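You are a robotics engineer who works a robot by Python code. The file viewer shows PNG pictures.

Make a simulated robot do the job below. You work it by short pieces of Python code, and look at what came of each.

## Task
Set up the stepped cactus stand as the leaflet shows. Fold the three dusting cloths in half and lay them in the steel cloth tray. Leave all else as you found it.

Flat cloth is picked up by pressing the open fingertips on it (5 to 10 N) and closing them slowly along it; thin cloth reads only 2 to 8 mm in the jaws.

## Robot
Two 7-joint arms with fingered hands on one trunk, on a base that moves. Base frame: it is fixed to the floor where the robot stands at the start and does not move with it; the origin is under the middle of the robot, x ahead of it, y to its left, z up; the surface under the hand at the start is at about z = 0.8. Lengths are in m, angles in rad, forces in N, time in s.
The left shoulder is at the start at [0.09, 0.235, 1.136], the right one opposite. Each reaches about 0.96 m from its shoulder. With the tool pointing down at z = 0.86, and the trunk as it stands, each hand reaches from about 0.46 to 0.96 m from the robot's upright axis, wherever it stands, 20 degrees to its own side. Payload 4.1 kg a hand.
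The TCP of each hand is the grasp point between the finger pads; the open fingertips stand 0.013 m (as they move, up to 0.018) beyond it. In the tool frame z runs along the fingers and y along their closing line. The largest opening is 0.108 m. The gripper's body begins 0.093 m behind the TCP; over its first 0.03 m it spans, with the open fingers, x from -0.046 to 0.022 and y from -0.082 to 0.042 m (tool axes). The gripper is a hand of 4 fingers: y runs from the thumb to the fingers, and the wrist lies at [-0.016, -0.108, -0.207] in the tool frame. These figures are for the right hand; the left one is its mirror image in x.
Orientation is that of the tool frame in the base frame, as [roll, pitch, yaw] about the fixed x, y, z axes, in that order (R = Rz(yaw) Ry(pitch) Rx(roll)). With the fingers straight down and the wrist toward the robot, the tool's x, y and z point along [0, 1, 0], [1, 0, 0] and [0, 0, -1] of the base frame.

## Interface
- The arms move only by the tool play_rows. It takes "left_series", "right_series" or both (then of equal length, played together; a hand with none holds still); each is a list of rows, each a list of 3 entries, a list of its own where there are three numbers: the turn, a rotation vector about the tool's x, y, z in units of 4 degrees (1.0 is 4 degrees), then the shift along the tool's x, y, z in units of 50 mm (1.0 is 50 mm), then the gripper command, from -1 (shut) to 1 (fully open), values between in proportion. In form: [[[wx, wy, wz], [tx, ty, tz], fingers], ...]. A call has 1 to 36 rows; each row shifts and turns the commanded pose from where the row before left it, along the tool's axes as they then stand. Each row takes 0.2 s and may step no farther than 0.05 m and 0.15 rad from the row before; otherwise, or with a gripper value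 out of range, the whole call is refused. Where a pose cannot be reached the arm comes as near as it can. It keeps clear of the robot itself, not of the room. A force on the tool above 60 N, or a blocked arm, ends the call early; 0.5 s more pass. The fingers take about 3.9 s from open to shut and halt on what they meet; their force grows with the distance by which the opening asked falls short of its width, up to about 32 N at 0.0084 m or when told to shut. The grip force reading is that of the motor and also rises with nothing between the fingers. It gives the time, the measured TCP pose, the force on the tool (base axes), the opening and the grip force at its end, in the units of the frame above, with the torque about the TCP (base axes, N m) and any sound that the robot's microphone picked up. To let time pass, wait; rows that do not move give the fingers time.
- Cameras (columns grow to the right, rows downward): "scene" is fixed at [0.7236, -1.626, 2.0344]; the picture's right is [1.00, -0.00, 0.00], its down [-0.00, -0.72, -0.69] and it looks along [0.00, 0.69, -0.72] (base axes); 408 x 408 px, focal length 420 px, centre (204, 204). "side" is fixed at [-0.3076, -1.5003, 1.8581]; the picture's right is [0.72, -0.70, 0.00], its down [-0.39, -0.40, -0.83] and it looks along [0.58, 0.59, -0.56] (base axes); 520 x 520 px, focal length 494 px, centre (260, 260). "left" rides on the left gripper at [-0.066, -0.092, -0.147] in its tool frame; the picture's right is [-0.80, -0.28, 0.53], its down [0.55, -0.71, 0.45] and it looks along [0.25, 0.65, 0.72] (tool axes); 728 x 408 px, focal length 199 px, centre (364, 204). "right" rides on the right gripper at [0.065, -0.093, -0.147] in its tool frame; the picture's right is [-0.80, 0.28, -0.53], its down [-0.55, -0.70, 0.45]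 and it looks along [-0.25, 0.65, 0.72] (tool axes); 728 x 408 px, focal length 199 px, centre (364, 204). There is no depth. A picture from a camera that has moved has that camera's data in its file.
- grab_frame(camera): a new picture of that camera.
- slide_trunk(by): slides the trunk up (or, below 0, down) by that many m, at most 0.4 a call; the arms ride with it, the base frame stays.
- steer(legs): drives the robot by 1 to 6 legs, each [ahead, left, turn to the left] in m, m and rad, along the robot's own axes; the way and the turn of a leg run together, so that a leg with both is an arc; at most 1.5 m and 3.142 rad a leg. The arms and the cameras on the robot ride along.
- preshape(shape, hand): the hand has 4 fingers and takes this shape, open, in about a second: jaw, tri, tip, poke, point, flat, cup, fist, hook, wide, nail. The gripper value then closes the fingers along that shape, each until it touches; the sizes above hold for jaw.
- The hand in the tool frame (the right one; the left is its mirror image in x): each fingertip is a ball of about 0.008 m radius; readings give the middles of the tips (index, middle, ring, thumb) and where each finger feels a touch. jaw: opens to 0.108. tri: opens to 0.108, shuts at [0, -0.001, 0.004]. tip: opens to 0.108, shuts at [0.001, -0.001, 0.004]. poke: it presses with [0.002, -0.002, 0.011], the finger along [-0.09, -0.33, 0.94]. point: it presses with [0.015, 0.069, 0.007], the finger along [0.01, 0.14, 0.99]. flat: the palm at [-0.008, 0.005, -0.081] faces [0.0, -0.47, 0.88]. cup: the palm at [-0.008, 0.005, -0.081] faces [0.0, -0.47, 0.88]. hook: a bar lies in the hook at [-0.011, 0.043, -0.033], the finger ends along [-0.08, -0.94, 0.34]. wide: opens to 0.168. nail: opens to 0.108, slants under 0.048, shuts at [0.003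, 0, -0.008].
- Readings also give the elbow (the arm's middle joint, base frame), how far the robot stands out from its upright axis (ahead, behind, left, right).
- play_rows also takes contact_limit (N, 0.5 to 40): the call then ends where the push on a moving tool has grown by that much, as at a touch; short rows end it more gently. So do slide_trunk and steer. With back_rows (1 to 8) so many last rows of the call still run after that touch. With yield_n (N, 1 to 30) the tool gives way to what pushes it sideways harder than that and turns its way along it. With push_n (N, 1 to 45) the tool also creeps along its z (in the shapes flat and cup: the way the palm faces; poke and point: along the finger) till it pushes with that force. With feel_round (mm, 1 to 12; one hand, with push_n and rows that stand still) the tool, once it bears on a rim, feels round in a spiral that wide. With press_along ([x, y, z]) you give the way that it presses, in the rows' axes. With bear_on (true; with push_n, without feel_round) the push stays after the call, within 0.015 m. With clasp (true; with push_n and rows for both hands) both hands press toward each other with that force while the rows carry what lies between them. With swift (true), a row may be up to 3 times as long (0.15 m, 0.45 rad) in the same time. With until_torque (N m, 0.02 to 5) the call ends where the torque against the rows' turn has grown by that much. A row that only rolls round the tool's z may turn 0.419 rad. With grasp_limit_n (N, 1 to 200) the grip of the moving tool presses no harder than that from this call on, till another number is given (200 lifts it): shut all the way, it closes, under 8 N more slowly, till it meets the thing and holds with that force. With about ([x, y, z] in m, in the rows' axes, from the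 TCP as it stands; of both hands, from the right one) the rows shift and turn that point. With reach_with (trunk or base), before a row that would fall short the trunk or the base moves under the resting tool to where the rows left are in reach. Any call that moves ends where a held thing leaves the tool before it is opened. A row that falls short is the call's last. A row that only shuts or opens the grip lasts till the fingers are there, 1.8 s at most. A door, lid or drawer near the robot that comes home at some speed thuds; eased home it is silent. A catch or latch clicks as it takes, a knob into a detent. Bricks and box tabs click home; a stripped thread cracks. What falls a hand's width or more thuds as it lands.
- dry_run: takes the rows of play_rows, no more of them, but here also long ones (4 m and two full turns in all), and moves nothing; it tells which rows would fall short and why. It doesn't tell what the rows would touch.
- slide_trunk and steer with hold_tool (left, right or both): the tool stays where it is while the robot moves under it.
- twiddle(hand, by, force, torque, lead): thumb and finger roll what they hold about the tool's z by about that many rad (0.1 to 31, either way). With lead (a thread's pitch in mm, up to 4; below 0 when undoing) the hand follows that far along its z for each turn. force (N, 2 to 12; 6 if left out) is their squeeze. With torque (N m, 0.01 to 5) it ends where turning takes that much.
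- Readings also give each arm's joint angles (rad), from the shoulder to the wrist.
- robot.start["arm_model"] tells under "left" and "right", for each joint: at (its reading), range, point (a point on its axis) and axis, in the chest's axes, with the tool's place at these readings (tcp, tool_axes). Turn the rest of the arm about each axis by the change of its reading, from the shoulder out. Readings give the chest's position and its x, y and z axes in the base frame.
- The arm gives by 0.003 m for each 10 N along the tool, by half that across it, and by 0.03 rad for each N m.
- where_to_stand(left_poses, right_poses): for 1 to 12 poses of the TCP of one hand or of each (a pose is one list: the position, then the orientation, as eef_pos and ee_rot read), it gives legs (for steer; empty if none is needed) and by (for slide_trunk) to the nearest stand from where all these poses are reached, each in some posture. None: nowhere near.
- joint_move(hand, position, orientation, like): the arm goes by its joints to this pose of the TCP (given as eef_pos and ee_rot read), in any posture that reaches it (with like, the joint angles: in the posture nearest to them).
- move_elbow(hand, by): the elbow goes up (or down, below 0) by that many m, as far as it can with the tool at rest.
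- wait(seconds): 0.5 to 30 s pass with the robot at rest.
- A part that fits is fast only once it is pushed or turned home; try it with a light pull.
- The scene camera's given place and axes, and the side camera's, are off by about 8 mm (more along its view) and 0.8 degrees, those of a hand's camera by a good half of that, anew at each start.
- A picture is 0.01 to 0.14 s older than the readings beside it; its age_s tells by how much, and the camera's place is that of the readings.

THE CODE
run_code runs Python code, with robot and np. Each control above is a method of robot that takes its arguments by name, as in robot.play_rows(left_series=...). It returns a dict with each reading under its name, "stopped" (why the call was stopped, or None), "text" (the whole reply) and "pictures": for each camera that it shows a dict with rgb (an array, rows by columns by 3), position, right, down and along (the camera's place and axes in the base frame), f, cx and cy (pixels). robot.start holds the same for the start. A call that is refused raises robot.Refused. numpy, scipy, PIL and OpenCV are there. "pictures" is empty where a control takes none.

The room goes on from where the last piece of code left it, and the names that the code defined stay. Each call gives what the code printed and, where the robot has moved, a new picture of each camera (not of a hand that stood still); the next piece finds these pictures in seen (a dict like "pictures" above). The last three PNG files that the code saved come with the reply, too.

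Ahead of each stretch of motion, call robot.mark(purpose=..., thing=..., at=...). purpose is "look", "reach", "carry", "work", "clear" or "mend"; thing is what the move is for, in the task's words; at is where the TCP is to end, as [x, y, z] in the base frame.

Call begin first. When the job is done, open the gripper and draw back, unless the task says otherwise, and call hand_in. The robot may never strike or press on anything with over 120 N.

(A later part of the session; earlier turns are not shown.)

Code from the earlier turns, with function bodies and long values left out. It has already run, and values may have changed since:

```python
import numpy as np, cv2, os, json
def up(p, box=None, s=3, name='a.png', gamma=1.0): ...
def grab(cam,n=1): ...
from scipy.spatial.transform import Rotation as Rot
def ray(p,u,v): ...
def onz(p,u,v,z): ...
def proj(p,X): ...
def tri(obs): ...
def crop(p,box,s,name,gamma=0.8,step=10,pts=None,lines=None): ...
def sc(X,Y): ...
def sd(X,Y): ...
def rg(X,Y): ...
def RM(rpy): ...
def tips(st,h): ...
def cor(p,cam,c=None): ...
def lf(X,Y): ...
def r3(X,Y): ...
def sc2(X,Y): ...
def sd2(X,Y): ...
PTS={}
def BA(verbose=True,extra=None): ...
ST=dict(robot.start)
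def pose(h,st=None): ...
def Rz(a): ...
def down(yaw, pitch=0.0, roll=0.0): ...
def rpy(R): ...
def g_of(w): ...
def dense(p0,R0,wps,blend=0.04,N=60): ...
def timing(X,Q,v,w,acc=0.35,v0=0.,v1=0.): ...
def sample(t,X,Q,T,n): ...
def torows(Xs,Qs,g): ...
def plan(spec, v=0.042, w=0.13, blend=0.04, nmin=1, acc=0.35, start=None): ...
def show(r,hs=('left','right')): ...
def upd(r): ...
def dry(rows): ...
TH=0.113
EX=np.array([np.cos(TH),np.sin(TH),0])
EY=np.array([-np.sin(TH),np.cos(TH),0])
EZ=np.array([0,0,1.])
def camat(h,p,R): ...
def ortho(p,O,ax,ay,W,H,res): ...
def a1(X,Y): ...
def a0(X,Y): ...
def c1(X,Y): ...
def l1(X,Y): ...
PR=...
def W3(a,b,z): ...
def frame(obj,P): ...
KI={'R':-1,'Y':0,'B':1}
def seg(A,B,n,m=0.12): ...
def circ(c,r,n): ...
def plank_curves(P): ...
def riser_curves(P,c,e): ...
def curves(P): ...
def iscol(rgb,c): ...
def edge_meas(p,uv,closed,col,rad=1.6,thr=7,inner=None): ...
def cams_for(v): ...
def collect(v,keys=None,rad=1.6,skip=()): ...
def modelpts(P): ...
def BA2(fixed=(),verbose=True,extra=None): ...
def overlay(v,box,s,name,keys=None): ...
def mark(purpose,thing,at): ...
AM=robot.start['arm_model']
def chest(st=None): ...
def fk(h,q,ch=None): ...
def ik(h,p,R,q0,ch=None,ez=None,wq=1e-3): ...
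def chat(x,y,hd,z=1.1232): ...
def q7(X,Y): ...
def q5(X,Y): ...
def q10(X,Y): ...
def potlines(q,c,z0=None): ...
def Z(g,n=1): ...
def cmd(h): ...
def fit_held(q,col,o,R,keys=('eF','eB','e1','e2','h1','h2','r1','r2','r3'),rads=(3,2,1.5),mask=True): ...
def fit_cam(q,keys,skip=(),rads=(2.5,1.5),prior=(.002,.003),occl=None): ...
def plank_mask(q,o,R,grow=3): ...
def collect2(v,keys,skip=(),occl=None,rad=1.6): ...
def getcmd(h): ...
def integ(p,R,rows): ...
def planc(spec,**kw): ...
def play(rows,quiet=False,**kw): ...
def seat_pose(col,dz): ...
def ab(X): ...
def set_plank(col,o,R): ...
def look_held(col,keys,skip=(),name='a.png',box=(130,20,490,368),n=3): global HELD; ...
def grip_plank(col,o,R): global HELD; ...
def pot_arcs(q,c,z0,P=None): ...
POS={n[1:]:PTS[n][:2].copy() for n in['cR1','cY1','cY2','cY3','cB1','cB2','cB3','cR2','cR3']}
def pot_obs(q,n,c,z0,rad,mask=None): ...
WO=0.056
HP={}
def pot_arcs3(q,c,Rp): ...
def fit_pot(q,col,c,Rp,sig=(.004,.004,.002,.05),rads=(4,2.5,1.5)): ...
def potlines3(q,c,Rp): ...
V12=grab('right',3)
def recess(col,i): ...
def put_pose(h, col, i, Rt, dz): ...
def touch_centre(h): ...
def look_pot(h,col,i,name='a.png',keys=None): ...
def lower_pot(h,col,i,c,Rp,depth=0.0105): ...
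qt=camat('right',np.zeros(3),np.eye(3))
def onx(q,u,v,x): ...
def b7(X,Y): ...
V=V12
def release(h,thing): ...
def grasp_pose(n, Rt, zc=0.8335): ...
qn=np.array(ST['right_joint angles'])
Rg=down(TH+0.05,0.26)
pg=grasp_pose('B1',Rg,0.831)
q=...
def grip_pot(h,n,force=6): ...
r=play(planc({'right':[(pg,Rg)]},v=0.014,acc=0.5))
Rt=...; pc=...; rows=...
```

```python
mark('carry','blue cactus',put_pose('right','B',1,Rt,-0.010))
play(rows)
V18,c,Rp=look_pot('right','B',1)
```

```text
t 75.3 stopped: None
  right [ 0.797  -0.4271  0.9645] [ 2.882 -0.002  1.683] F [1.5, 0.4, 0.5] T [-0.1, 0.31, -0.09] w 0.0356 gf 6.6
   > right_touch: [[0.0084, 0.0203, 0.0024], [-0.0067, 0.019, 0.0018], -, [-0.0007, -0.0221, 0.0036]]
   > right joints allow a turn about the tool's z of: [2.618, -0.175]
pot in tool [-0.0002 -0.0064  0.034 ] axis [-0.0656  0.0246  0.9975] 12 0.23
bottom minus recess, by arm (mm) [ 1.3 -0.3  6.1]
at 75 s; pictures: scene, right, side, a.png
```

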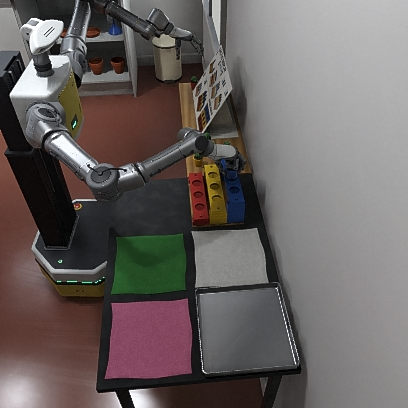

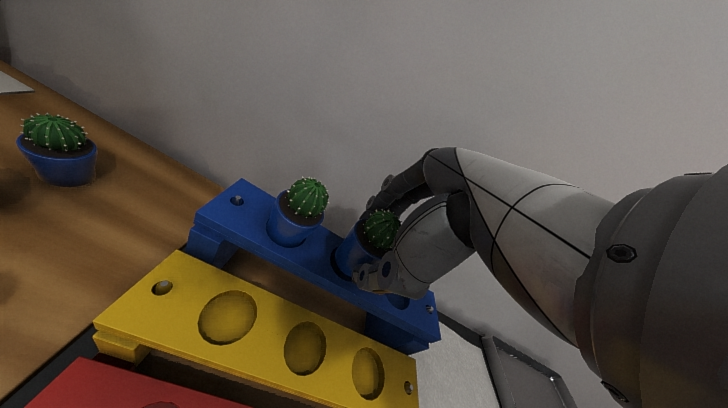

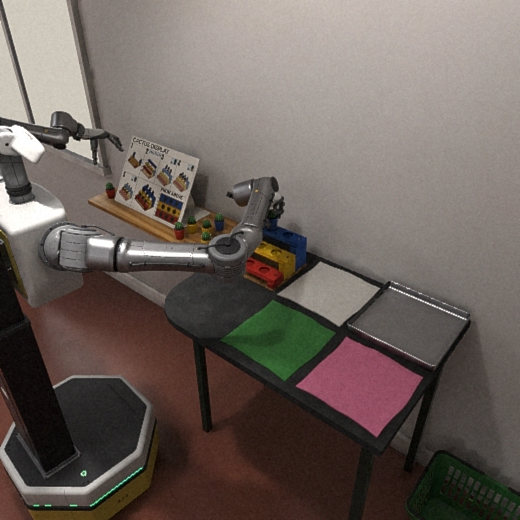

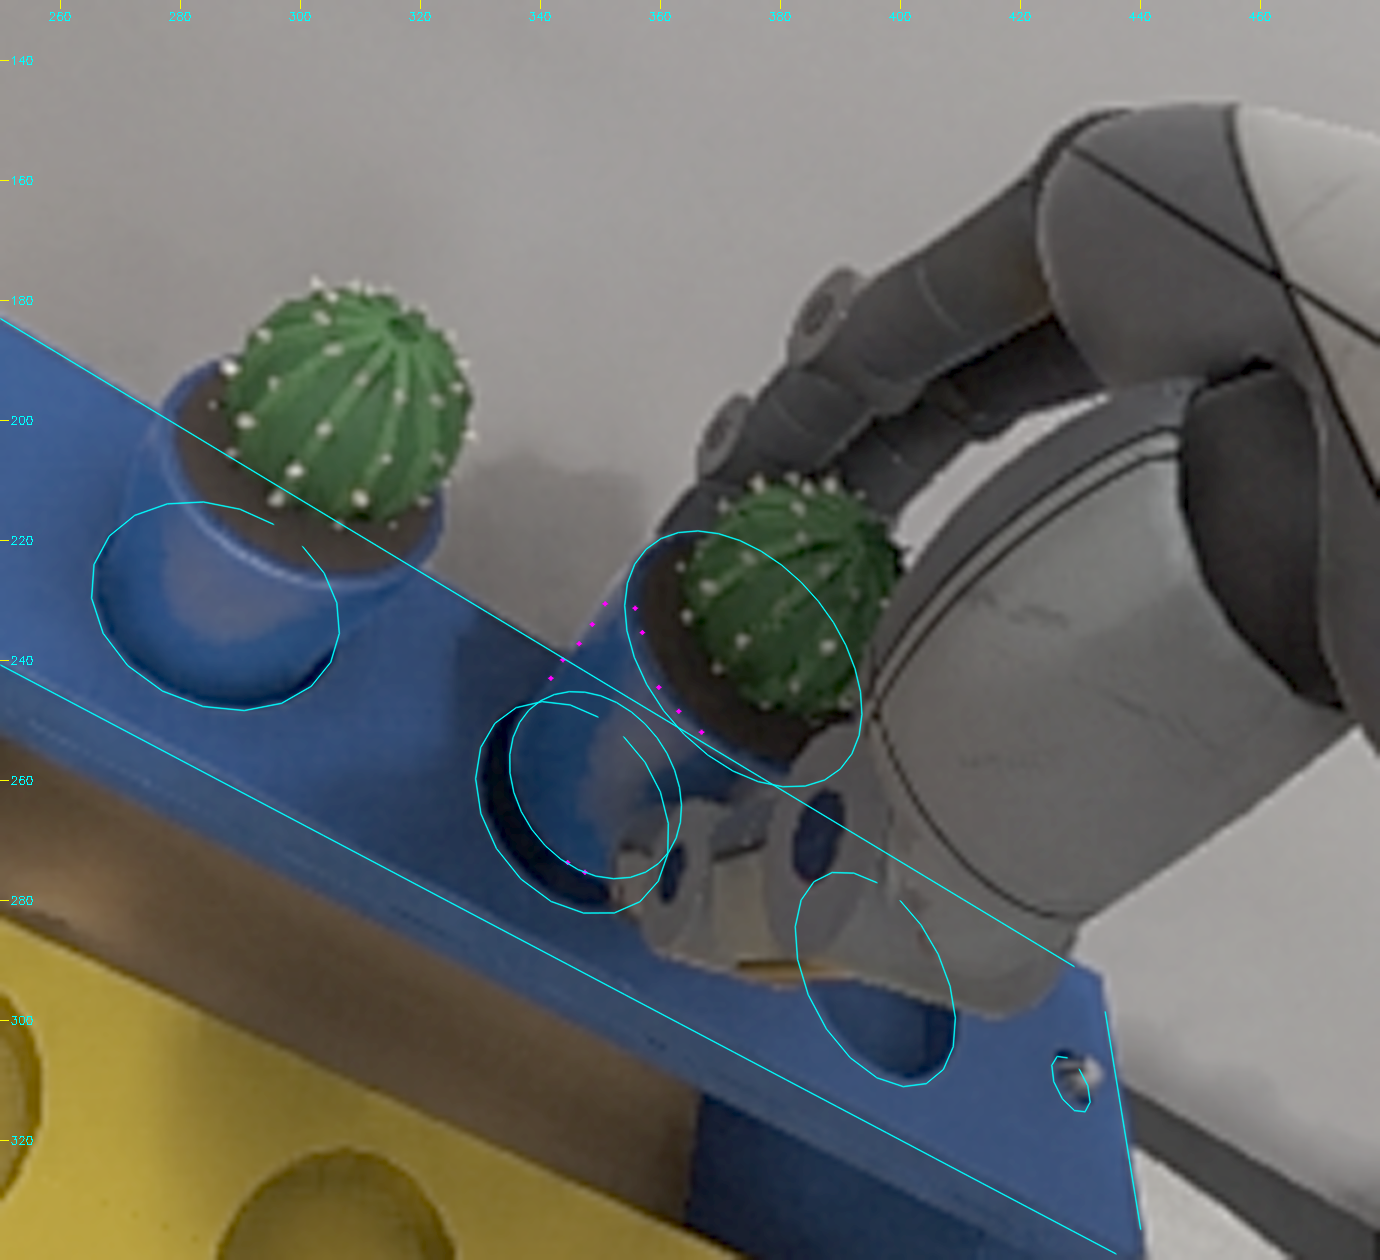

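```python
def lower_pot(h,col,i,c,Rp,depth=0.0105):
    pc,Rc=getcmd(h); p,Rt=pose(h)
    rv=np.cross(Rp[:,2],EZ); rv=rv*(0.8 if np.linalg.norm(rv)>0.03 else 0)
    dR=Rot.from_rotvec(rv).as_matrix()
    d=recess(col,i)-c; d[2]=0; dz=c[2]-(recess(col,i)[2]-depth)
    p2=pc+(dR@(p-c)-(p-c))+d; R2=dR@Rc
    r=play(planc({h:[(p2-[0,0,0.003],R2),(p2-[0,0,dz],R2)]},v=0.005,w=0.05,acc=2,blend=0.002),contact_limit=5)
    HP[h]=(Rt.T@(c-p),Rt.T@Rp)
    return r
r=lower_pot('right','B',1,c,Rp)
V19,c,Rp=look_pot('right','B',1)
def hand_spheres(h,w=WO):
    d=(w-0.056)/2
    ch=[[(-0.003,-0.0354-d,0.003,.009),(-0.002,-0.046-d*.7,-0.024,.0115),(-0.002,-0.046-d*.4,-0.054,.013),(-0.005,-0.045,-0.09,.025)],
        [(0.009,0.0355+d,0.004,.009),(0.009,0.043+d*.7,-0.013,.0105),(0.009,0.050+d*.2,-0.037,.0115),(0.009,0.028,-0.09,.014)],
        [(-0.009,0.0355+d,0.004,.009),(-0.009,0.046+d*.7,-0.010,.0105),(-0.009,0.055+d*.2,-0.036,.0115),(-0.009,0.03,-0.095,.014)],
        [(-0.027,-0.008,-0.06,.01),(-0.027,0.005,-0.042,.0105),(-0.027,0.03,-0.047,.011),(-0.03,0.025,-0.09,.016)],
        [(-0.013,0.012,-0.112,.03),(-0.013,-0.06,-0.145,.037),(-0.016,-0.108,-0.207,.06)],
        [(0.02,-0.09,-0.16,.015),(0.065,-0.093,-0.147,.028)]]
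    S=[]
    for c_ in ch:
        c_=np.array(c_)
        for a_,b_ in zip(c_[:-1],c_[1:]): S+=list(np.linspace(a_,b_,5))
    S=np.array(S)
    if h=='left': S[:,0]*=-1
    return S
STAND={'B0':None}
LOC={n:np.r_[POS[n],0.8] for n in POS}
LOC['B3']=recess('B',0)-[0,0,.01]; LOC['B1']=recess('B',1)-[0,0,.01]
def boxd(A,lo,hi): 
    q=np.maximum(np.array(lo)-A,A-np.array(hi)); return np.linalg.norm(np.maximum(q,0),axis=1)+np.minimum(q.max(1),0)
def clear(X,r,skip=()):
    D={}
    for n,c in LOC.items():
        if n in skip: continue
        rho=np.linalg.norm(X[:,:2]-c[:2],axis=1); z=X[:,2]-c[2]
        d1=np.hypot(np.maximum(rho-0.0215,0),np.maximum(z-0.0445,0)); d2=np.hypot(rho,z-0.058)-0.0185
        D[n]=(np.minimum(d1,d2)-r).min()
    A=np.stack([X@EX,X@EY,X[:,2]],1)
    D['wall']=(0.862-A[:,0]-r).min(); D['top']=(np.where((A[:,0]>0.26)&(A[:,1]<-0.36)|(A[:,0]>0.575),A[:,2]-0.8-r,1)).min()
    u=(A[:,0]-0.648)*0.5+(A[:,2]-0.805)*0.866; w=(A[:,0]-0.648)*0.866-(A[:,2]-0.805)*0.5
    D['leaf']=min((boxd(np.stack([u,A[:,1],w],1),(0,-0.108,-0.002),(0.302,0.319,0.008))-r).min(),(boxd(A,(0.70,-0.105,0.8),(0.845,0.318,0.90))-r).min(),(boxd(A,(0.76,-0.105,0.8),(0.83,0.318,1.0))-r).min())
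    for c,k in KI.items():
        a=PR['sa']+k*PR['pitch']; zt=0.844+(k+1)*0.04
        D['pl'+c]=min((boxd(A,(a-0.029,-0.647,zt-0.016),(a+0.029,-0.381,zt))-r).min(),(boxd(A,(a-0.034,-0.409,0.8),(a+0.034,-0.383,zt-0.016))-r).min())
    k=min(D,key=D.get); return D[k],k
def hclear(h,p,R,skip=(),w=WO,dzs=(0,0.02,0.04,0.07),pot=None):
    S=hand_spheres(h,w); X=p+S[:,:3]@R.T; r=S[:,3]
    return clear(np.vstack([X+[0,0,z] for z in dzs]),np.tile(r,len(dzs)),skip)
def jmargin(h,q):
    rg_=np.array(AM[h]['range']); return float(np.minimum(q-rg_[:,0],rg_[:,1]-q).min())
qn=np.array(ST['right_joint angles']); out=[]
for yw in np.arange(-1.2,0.75,0.15):
    for pt in(-0.2,-0.1,0,0.1,0.2):
        for ro in(-0.4,-0.2,0,0.2,0.4):
            Rt=down(TH+yw,pt,ro); p=grasp_pose('B2',Rt); d,k=hclear('right',p,Rt,skip=('B2',),w=0.054)
            out.append((d,k,yw,pt,ro))
out.sort(reverse=True); cnt=0
for d,k,yw,pt,ro in out[:70]:
    Rt=down(TH+yw,pt,ro); qq,e,J=ik('right',grasp_pose('B2',Rt),Rt,qn)
    if e<0.0005: print(round(d,4),k,round(yw,2),pt,ro,qq.round(2),round(jmargin('right',qq),2)); cnt+=1
    if cnt>25: break
```

```text
t 76.8 stopped: None
  right [ 0.798  -0.4281  0.9485] [ 2.927 -0.024  1.682] F [1.7, 1.9, 0.1] T [-0.19, 0.13, -0.18] w 0.0359 gf 6.0
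   > right_touch: [[0.009, 0.0199, 0.0034], [-0.0076, 0.0199, 0.0022], -, [-0.0012, -0.0215, 0.0038]]
   > right joints allow a turn about the tool's z of: [2.443, -0.175]
pot in tool [ 0.0001 -0.0063  0.034 ] axis [-0.0175 -0.0114  0.9998] 9 0.34
bottom minus recess, by arm (mm) [  0.7  -0.4 -10. ]
0.0155 top -1.05 -0.2 0.2 [ 1.36  0.27 -0.98  0.87 -2.39  1.54 -1.35] 0.46
0.0155 top -1.2 -0.2 0.2 [ 1.38  0.23 -0.98  0.8  -2.4   1.6  -1.22] 0.41
0.0128 Y2 -0.9 -0.2 0.2 [ 1.34  0.3  -0.98  0.91 -2.37  1.48 -1.48] 0.49
0.0116 Y2 -1.05 -0.2 0.4 [ 1.24  0.34 -0.9   1.11 -2.53  1.51 -1.17] 0.33
0.0113 Y2 -1.2 -0.2 0.4 [ 1.26  0.3  -0.91  1.07 -2.56  1.58 -1.04] 0.3
0.0101 leaf -0.9 -0.1 0.2 [ 1.33  0.29 -1.    0.97 -2.47  1.52 -1.43] 0.39
0.01 Y2 -1.05 -0.1 0.4 [ 1.23  0.32 -0.92  1.15 -2.63  1.55 -1.16] 0.23
0.0089 Y2 -1.05 0 0.4 [ 1.23  0.29 -0.93  1.17 -2.74  1.6  -1.15] 0.13
0.0088 Y2 0.45 -0.1 0 [ 1.36  0.43 -1.18  0.86 -1.8   0.97 -3.  ] 0.0
0.0086 Y2 0.45 0.2 0.2 [ 1.25  0.59 -1.24  1.07 -1.64  0.56 -3.  ] 0.0
0.0083 leaf -1.2 -0.2 0 [ 1.5   0.08 -0.99  0.38 -2.34  1.59 -1.5 ] 0.35
0.008 Y2 0.3 -0.2 0.2 [ 1.28  0.35 -0.88  0.72 -1.89  1.13 -2.97] 0.03
0.0078 Y2 -1.2 -0.1 0.4 [ 1.26  0.27 -0.93  1.08 -2.65  1.63 -1.04] 0.21
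0.0078 Y2 0.3 -0.1 0.4 [ 1.17  0.41 -0.82  0.8  -1.76  1.01 -3.  ] 0.0
0.0077 Y2 0.6 0 -0.2 [ 1.35  0.47 -1.21  1.05 -2.    0.9  -3.  ] 0.0
0.0077 Y2 -0.75 -0.2 0.2 [ 1.33  0.33 -0.98  0.94 -2.34  1.42 -1.62] 0.53
0.0071 Y2 0.45 0 0 [ 1.25  0.45 -1.    0.99 -2.01  0.97 -2.96] 0.05
0.007 Y2 0.3 0 0.4 [ 1.12  0.45 -0.82  0.91 -1.78  0.91 -2.98] 0.02
0.0069 Y2 0.3 -0.1 0.2 [ 1.23  0.41 -0.91  0.86 -1.91  1.04 -2.9 ] 0.1
0.0066 Y2 -0.9 -0.2 0.4 [ 1.22  0.38 -0.9   1.13 -2.48  1.42 -1.32] 0.38
0.0066 Y2 0.45 -0.2 -0.2 [ 1.44  0.34 -1.25  0.79 -1.92  1.09 -3.  ] 0.0
0.0065 Y2 0.3 -0.2 0 [ 1.33  0.33 -0.98  0.76 -2.02  1.17 -2.91] 0.09
0.0063 Y2 0.3 0.1 0.4 [ 1.08  0.48 -0.83  1.   -1.8   0.81 -2.97] 0.03
0.0062 Y2 0.6 0.1 -0.2 [ 1.26  0.5  -1.08  1.15 -2.16  0.88 -2.95] 0.05
0.0061 Y2 0.45 0.1 0 [ 1.22  0.5  -1.01  1.1  -2.07  0.88 -2.88] 0.12
0.006 Y2 0.6 -0.2 -0.4 [ 1.68  0.33 -1.84  0.88 -1.57  0.81 -3.  ] 0.0
at 77 s; pictures: scene, right, side, a.png
```

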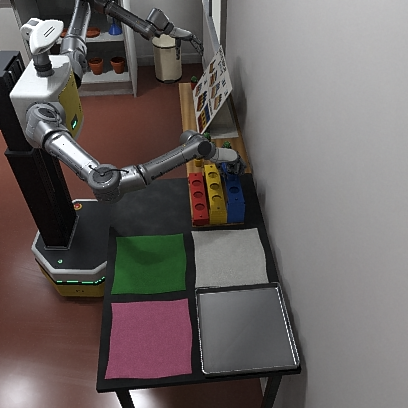

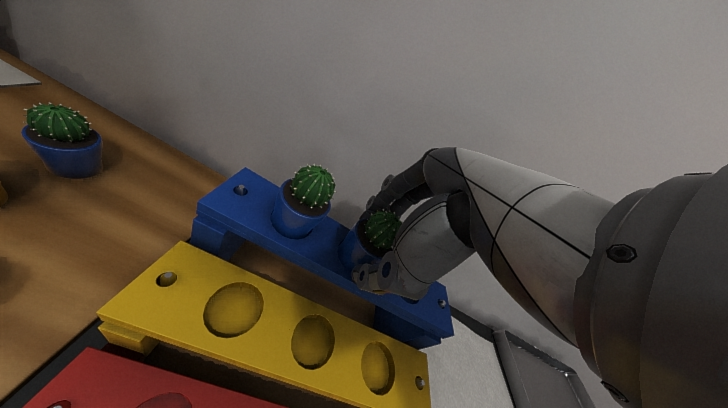

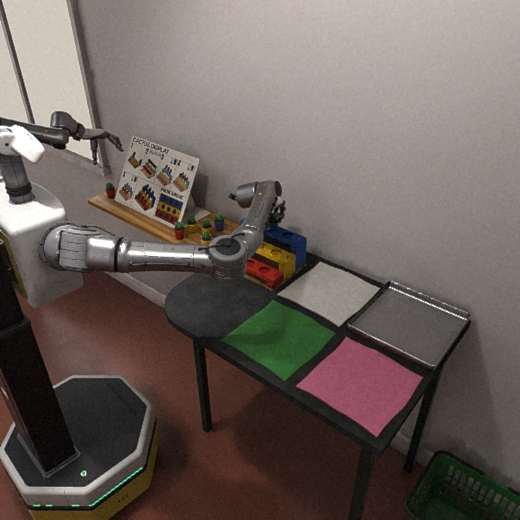

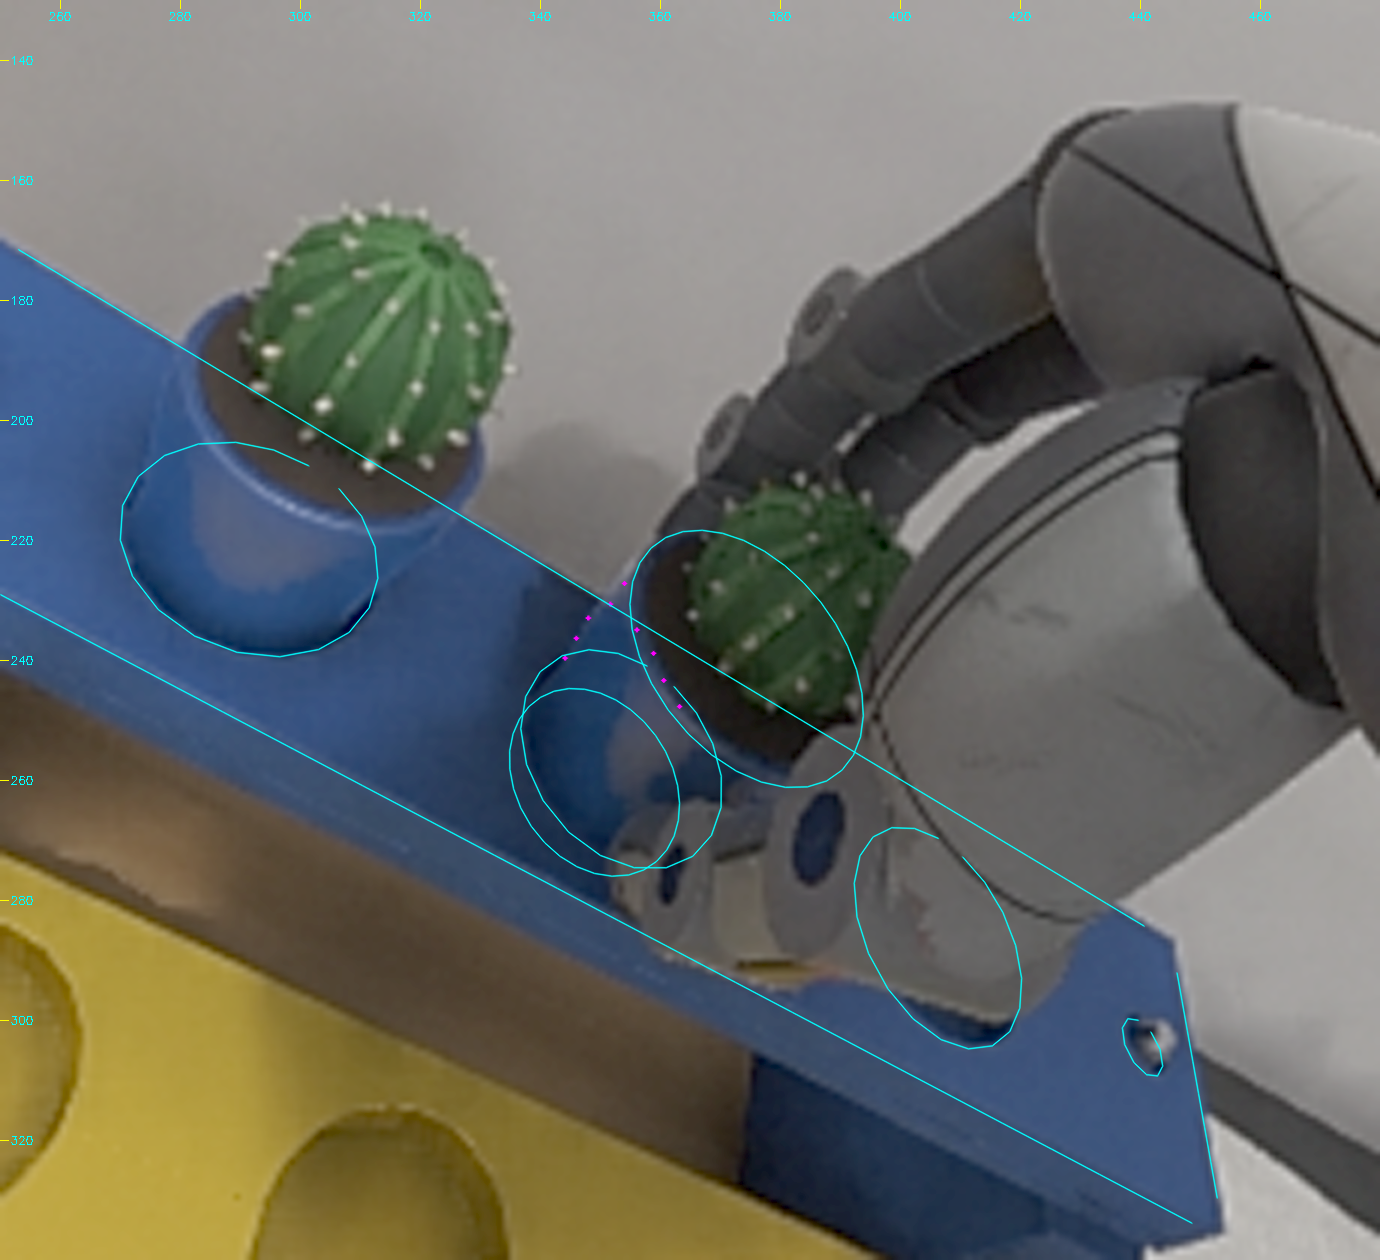

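```python
def path_clear(h,rows,skip=(),w=WO,pot=False):
    p,R=getcmd(h); S=hand_spheres(h,w); best=(9,'',0)
    for i,row in enumerate(rows[h+'_series']):
        for fr in(0.5,0.5):
            p,R=integ(p,R,[[np.array(row[0])*fr,np.array(row[1])*fr,0]])
            X=p+S[:,:3]@R.T; r=S[:,3]
            if pot:
                c=p+R@HP[h][0]; ax=(R@HP[h][1])[:,2]; t=np.arange(8)*np.pi/4
                ring=np.stack([np.cos(t),np.sin(t),0*t],1)
                X=np.vstack([X,c+ring*0.017,c+ax*0.03,c+ax*0.055]); r=np.r_[r,np.zeros(8),0.0215,0.019]
            d,k=clear(X,r,skip)
            if d<best[0]: best=(round(float(d),4),k,i)
    print('path clearance',best); return best[0]
release('right','blue cactus')
pc,Rc=getcmd('right'); Rg=down(TH+0.45,0.04); pg=grasp_pose('B2',Rg)+Rg@[0,0.0015,0]
rows=planc({'right':[(pc+[0,0,0.075],None,g_of(0.055)),(W3(0.755,-0.36,1.02),down(TH+0.1,0.15)),(pg+[0,0,0.12],down(TH+0.35,0.08)),(pg+[0,0,0.06],Rg)]},v=0.035,blend=[0.015,0.05,0.04],acc=0.3)
d=path_clear('right',rows,skip=('B1',))
r1=dry({'right_series':rows['right_series']+plan({'right':[(pg,Rg)]},start={'right':(pg+[0,0,0.06],Rg)})['right_series']})
if 'every row' in r1['text'] and d>0.005:
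    mark('reach','blue cactus',pg)
    play(rows)
    V20=grab('right',3); q=cor(V20,'right')
    crop(q,(200,100,500,400),4,'a.png',step=20,lines=sum([potlines3(q,np.r_[POS[n],0.8],np.eye(3)) for n in('B2','Y1','Y2')],[]),gamma=0.6)
    print(ST['right_joint angles'])
```

```text
path clearance (0.0103, 'plB', 0)
19 rows: every row is in reach
right fingertips at the last pose, as now bent (base frame): [[0.811, -0.109, 0.833], [0.822, -0.125, 0.834], [0.792, -0.164, 0.897], [0.758, -0.158, 0.833]]
t 81.9 stopped: None
  right [ 0.7863 -0.1355  0.8965] [3.103 0.    2.133] F [1.3, 0.6, 0.0] T [-0.08, 0.28, -0.05] w 0.0552 gf 0.1
   > right joints allow a turn about the tool's z of: [1.745, 0.0]
[1.312, 0.513, -0.984, 1.098, -1.997, 1.021, -2.892]
at 82 s; pictures: scene, right, side, a.png
```

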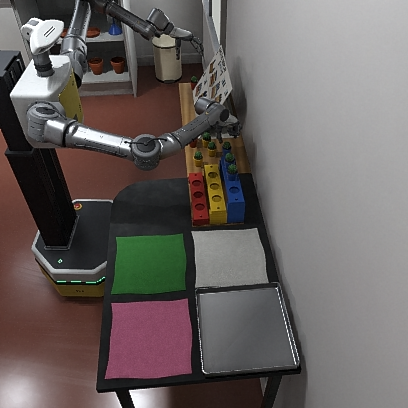

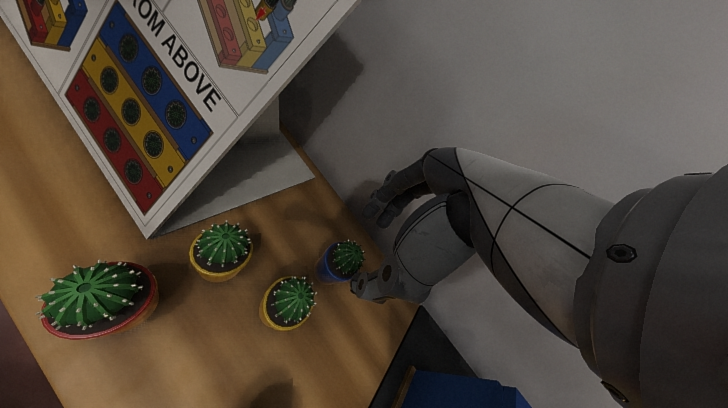

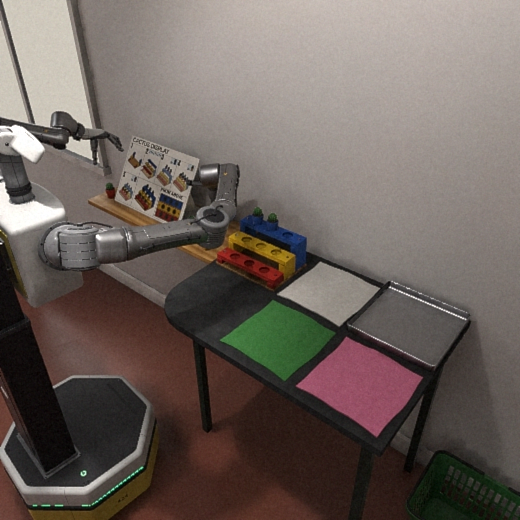

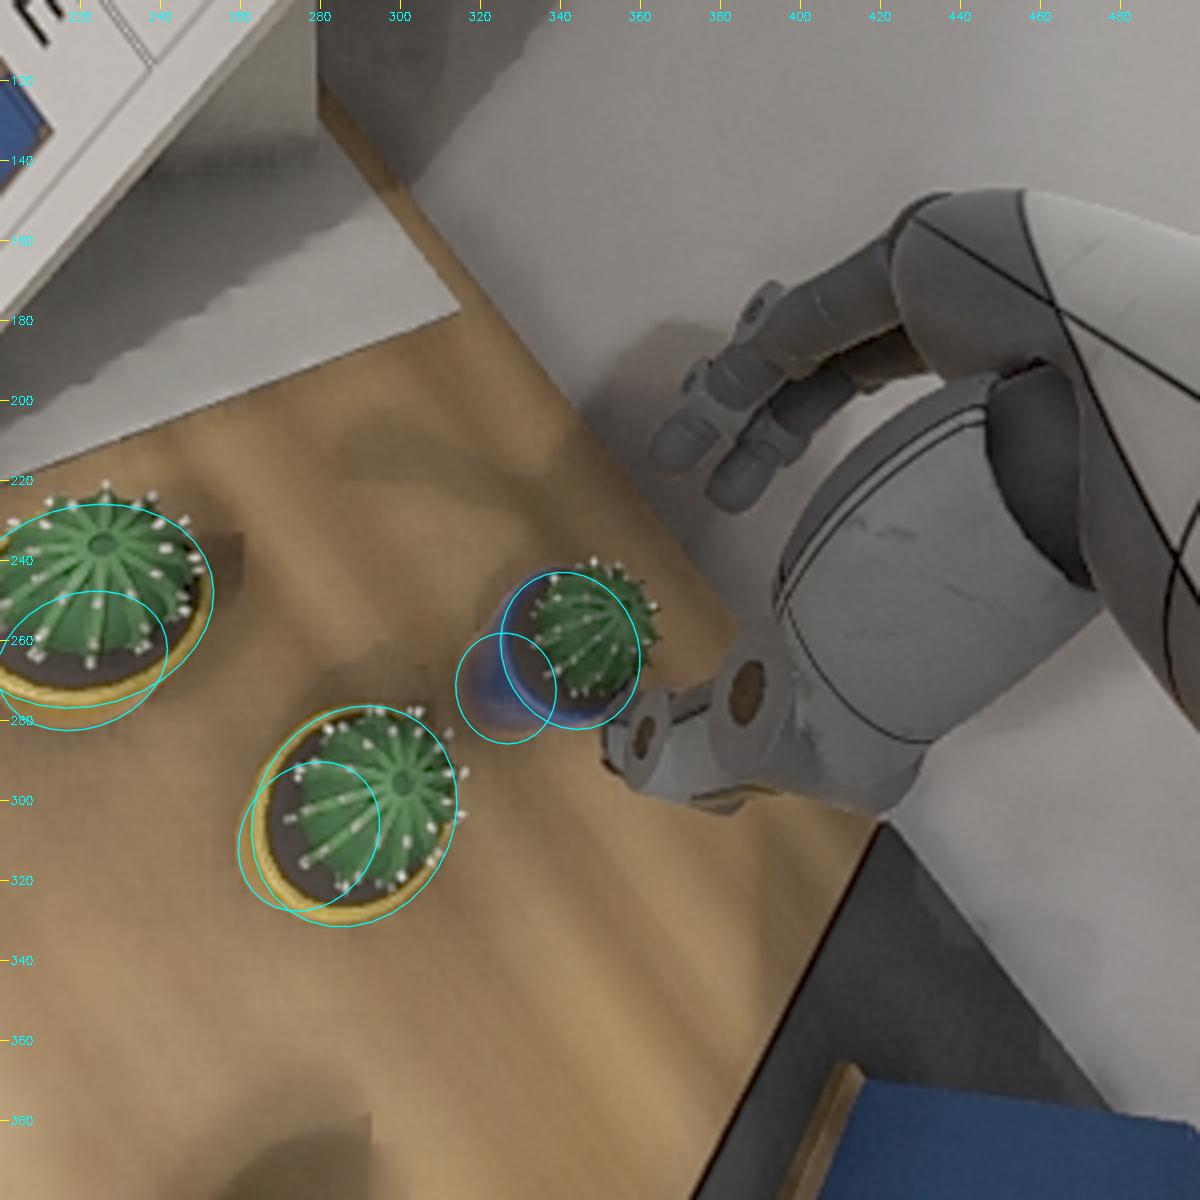

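```python
r=play(planc({'right':[(pg,Rg)]},v=0.012,acc=0.5))
if 'right_touch' not in r['text']:
    V21,ok=grip_pot('right','B2')
    if ok:
        pc,Rc=getcmd('right'); Rt=down(TH-0.1,0.04); p1=put_pose('right','B',2,Rt,0.006)
        top=p1[2]+0.012
        rows=planc({'right':[(pc+[0,0,0.11],down(TH+0.4,0.04)),(W3(0.68,-0.33,top+0.015),down(TH+0.15,0.04)),(W3(0.67,-0.44,top+0.015),down(TH,0.04)),(W3(0.675,-0.582,top),Rt),(np.r_[p1[:2],top],Rt),(p1,Rt)]},v=0.035,blend=[0.03,0.05,0.03,0.03,0.01],acc=0.25)
        d=path_clear('right',rows,skip=('B2',),pot=False,w=0.04); d=path_clear('right',{'right_series':rows['right_series']},skip=('B2',),pot=True,w=0.04)
        if 'every row' in dry(rows)['text']: print('ready')
```

```text
t 83.7 stopped: None
  right [ 0.7865 -0.1357  0.8371] [3.101 0.    2.133] F [0.9, 1.0, -0.4] T [0.02, 0.09, -0.05] w 0.0552 gf 0.2
   > right joints allow a turn about the tool's z of: [1.745, 0.0]
t 85.4 stopped: None
  right [ 0.7867 -0.1358  0.8368] [3.101 0.    2.133] F [0.7, 0.5, -0.1] T [0.05, 0.07, -0.06] w 0.035 gf 4.6
   > right_touch: [[0.0076, 0.0188, 0.0042], [-0.0068, 0.0191, 0.0031], -, [-0.0016, -0.0226, 0.0028]]
   > right joints allow a turn about the tool's z of: [1.745, 0.0]
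pot [ 0.7656 -0.224   0.8   ] was [ 0.7651 -0.2242  0.8   ] axis [0. 0. 1.] 5 9 in tool [-0.     -0.0023  0.0367]
path clearance (0.0094, 'Y2', 0)
path clearance (0.0049, 'top', 0)
20 rows: every row is in reach
right fingertips at the last pose, as now bent (base frame): [[0.831, -0.485, 0.963], [0.83, -0.504, 0.964], [0.795, -0.522, 1.031], [0.778, -0.497, 0.963]]
ready
at 85 s; pictures: scene, right, side, b.png
```

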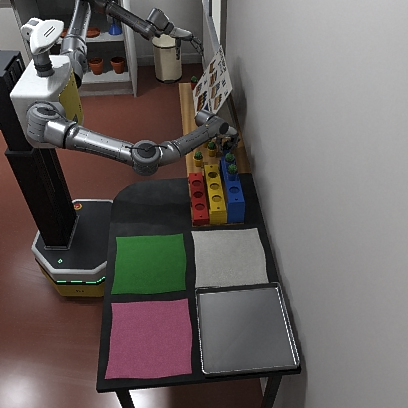

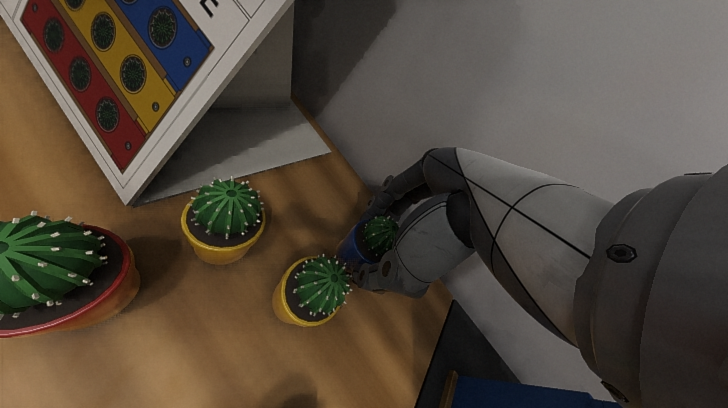

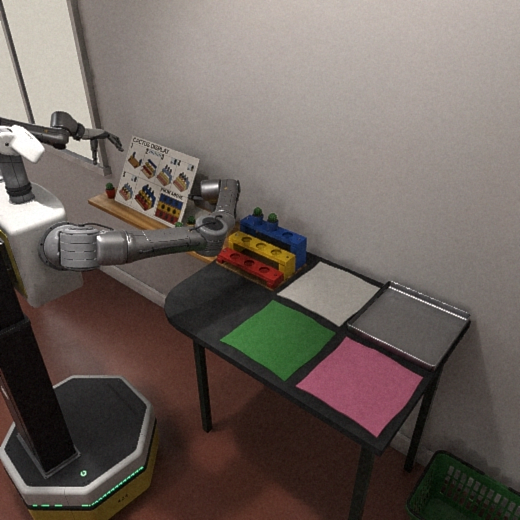

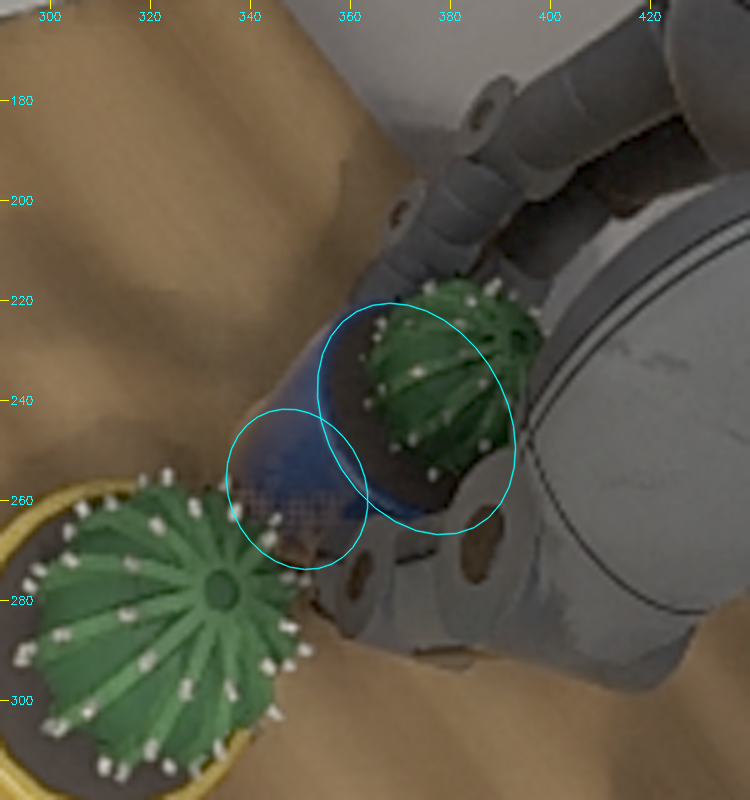

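```python
mark('carry','blue cactus',put_pose('right','B',2,Rt,-0.010))
play(rows)
V22,c,Rp=look_pot('right','B',2,name='b.png')
if np.linalg.norm((c-recess('B',2))[:2])<0.004 and Rp[2,2]>0.994:
    r=lower_pot('right','B',2,c,Rp)
    V23,c,Rp=look_pot('right','B',2)
    LOC['B2']=recess('B',2)-[0,0,.01]
```

```text
t 89.9 stopped: None
  right [ 0.8059 -0.4956  0.9667] [3.1   0.002 1.585] F [1.2, 1.0, -0.1] T [-0.14, 0.29, -0.16] w 0.0345 gf 5.8
   > right_touch: [[0.009, 0.0186, 0.0041], [-0.0069, 0.0192, 0.0034], -, [-0.0003, -0.0219, 0.0028]]
   > right joints allow a turn about the tool's z of: [1.92, -0.175]
pot in tool [-0.     -0.0023  0.0367] axis [-0.001  0.002  1.   ] 4 9
bottom minus recess, by arm (mm) [-0.8 -1.3  5.9]
t 91.0 stopped: None
  right [ 0.8066 -0.494   0.9509] [3.098 0.002 1.585] F [0.7, -0.3, -0.6] T [-0.03, 0.17, -0.03] w 0.0348 gf 6.1
   > right_touch: [[0.0087, 0.0189, 0.0041], [-0.0068, 0.018, 0.0031], -, [-0.0015, -0.0225, 0.0024]]
   > right joints allow a turn about the tool's z of: [1.92, -0.175]
pot in tool [-0.     -0.0023  0.0367] axis [-0.003  0.002  1.   ] 3 9
bottom minus recess, by arm (mm) [ 0.1  0.2 -9.9]
at 91 s; pictures: scene, right, side, b.png, a.png
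```

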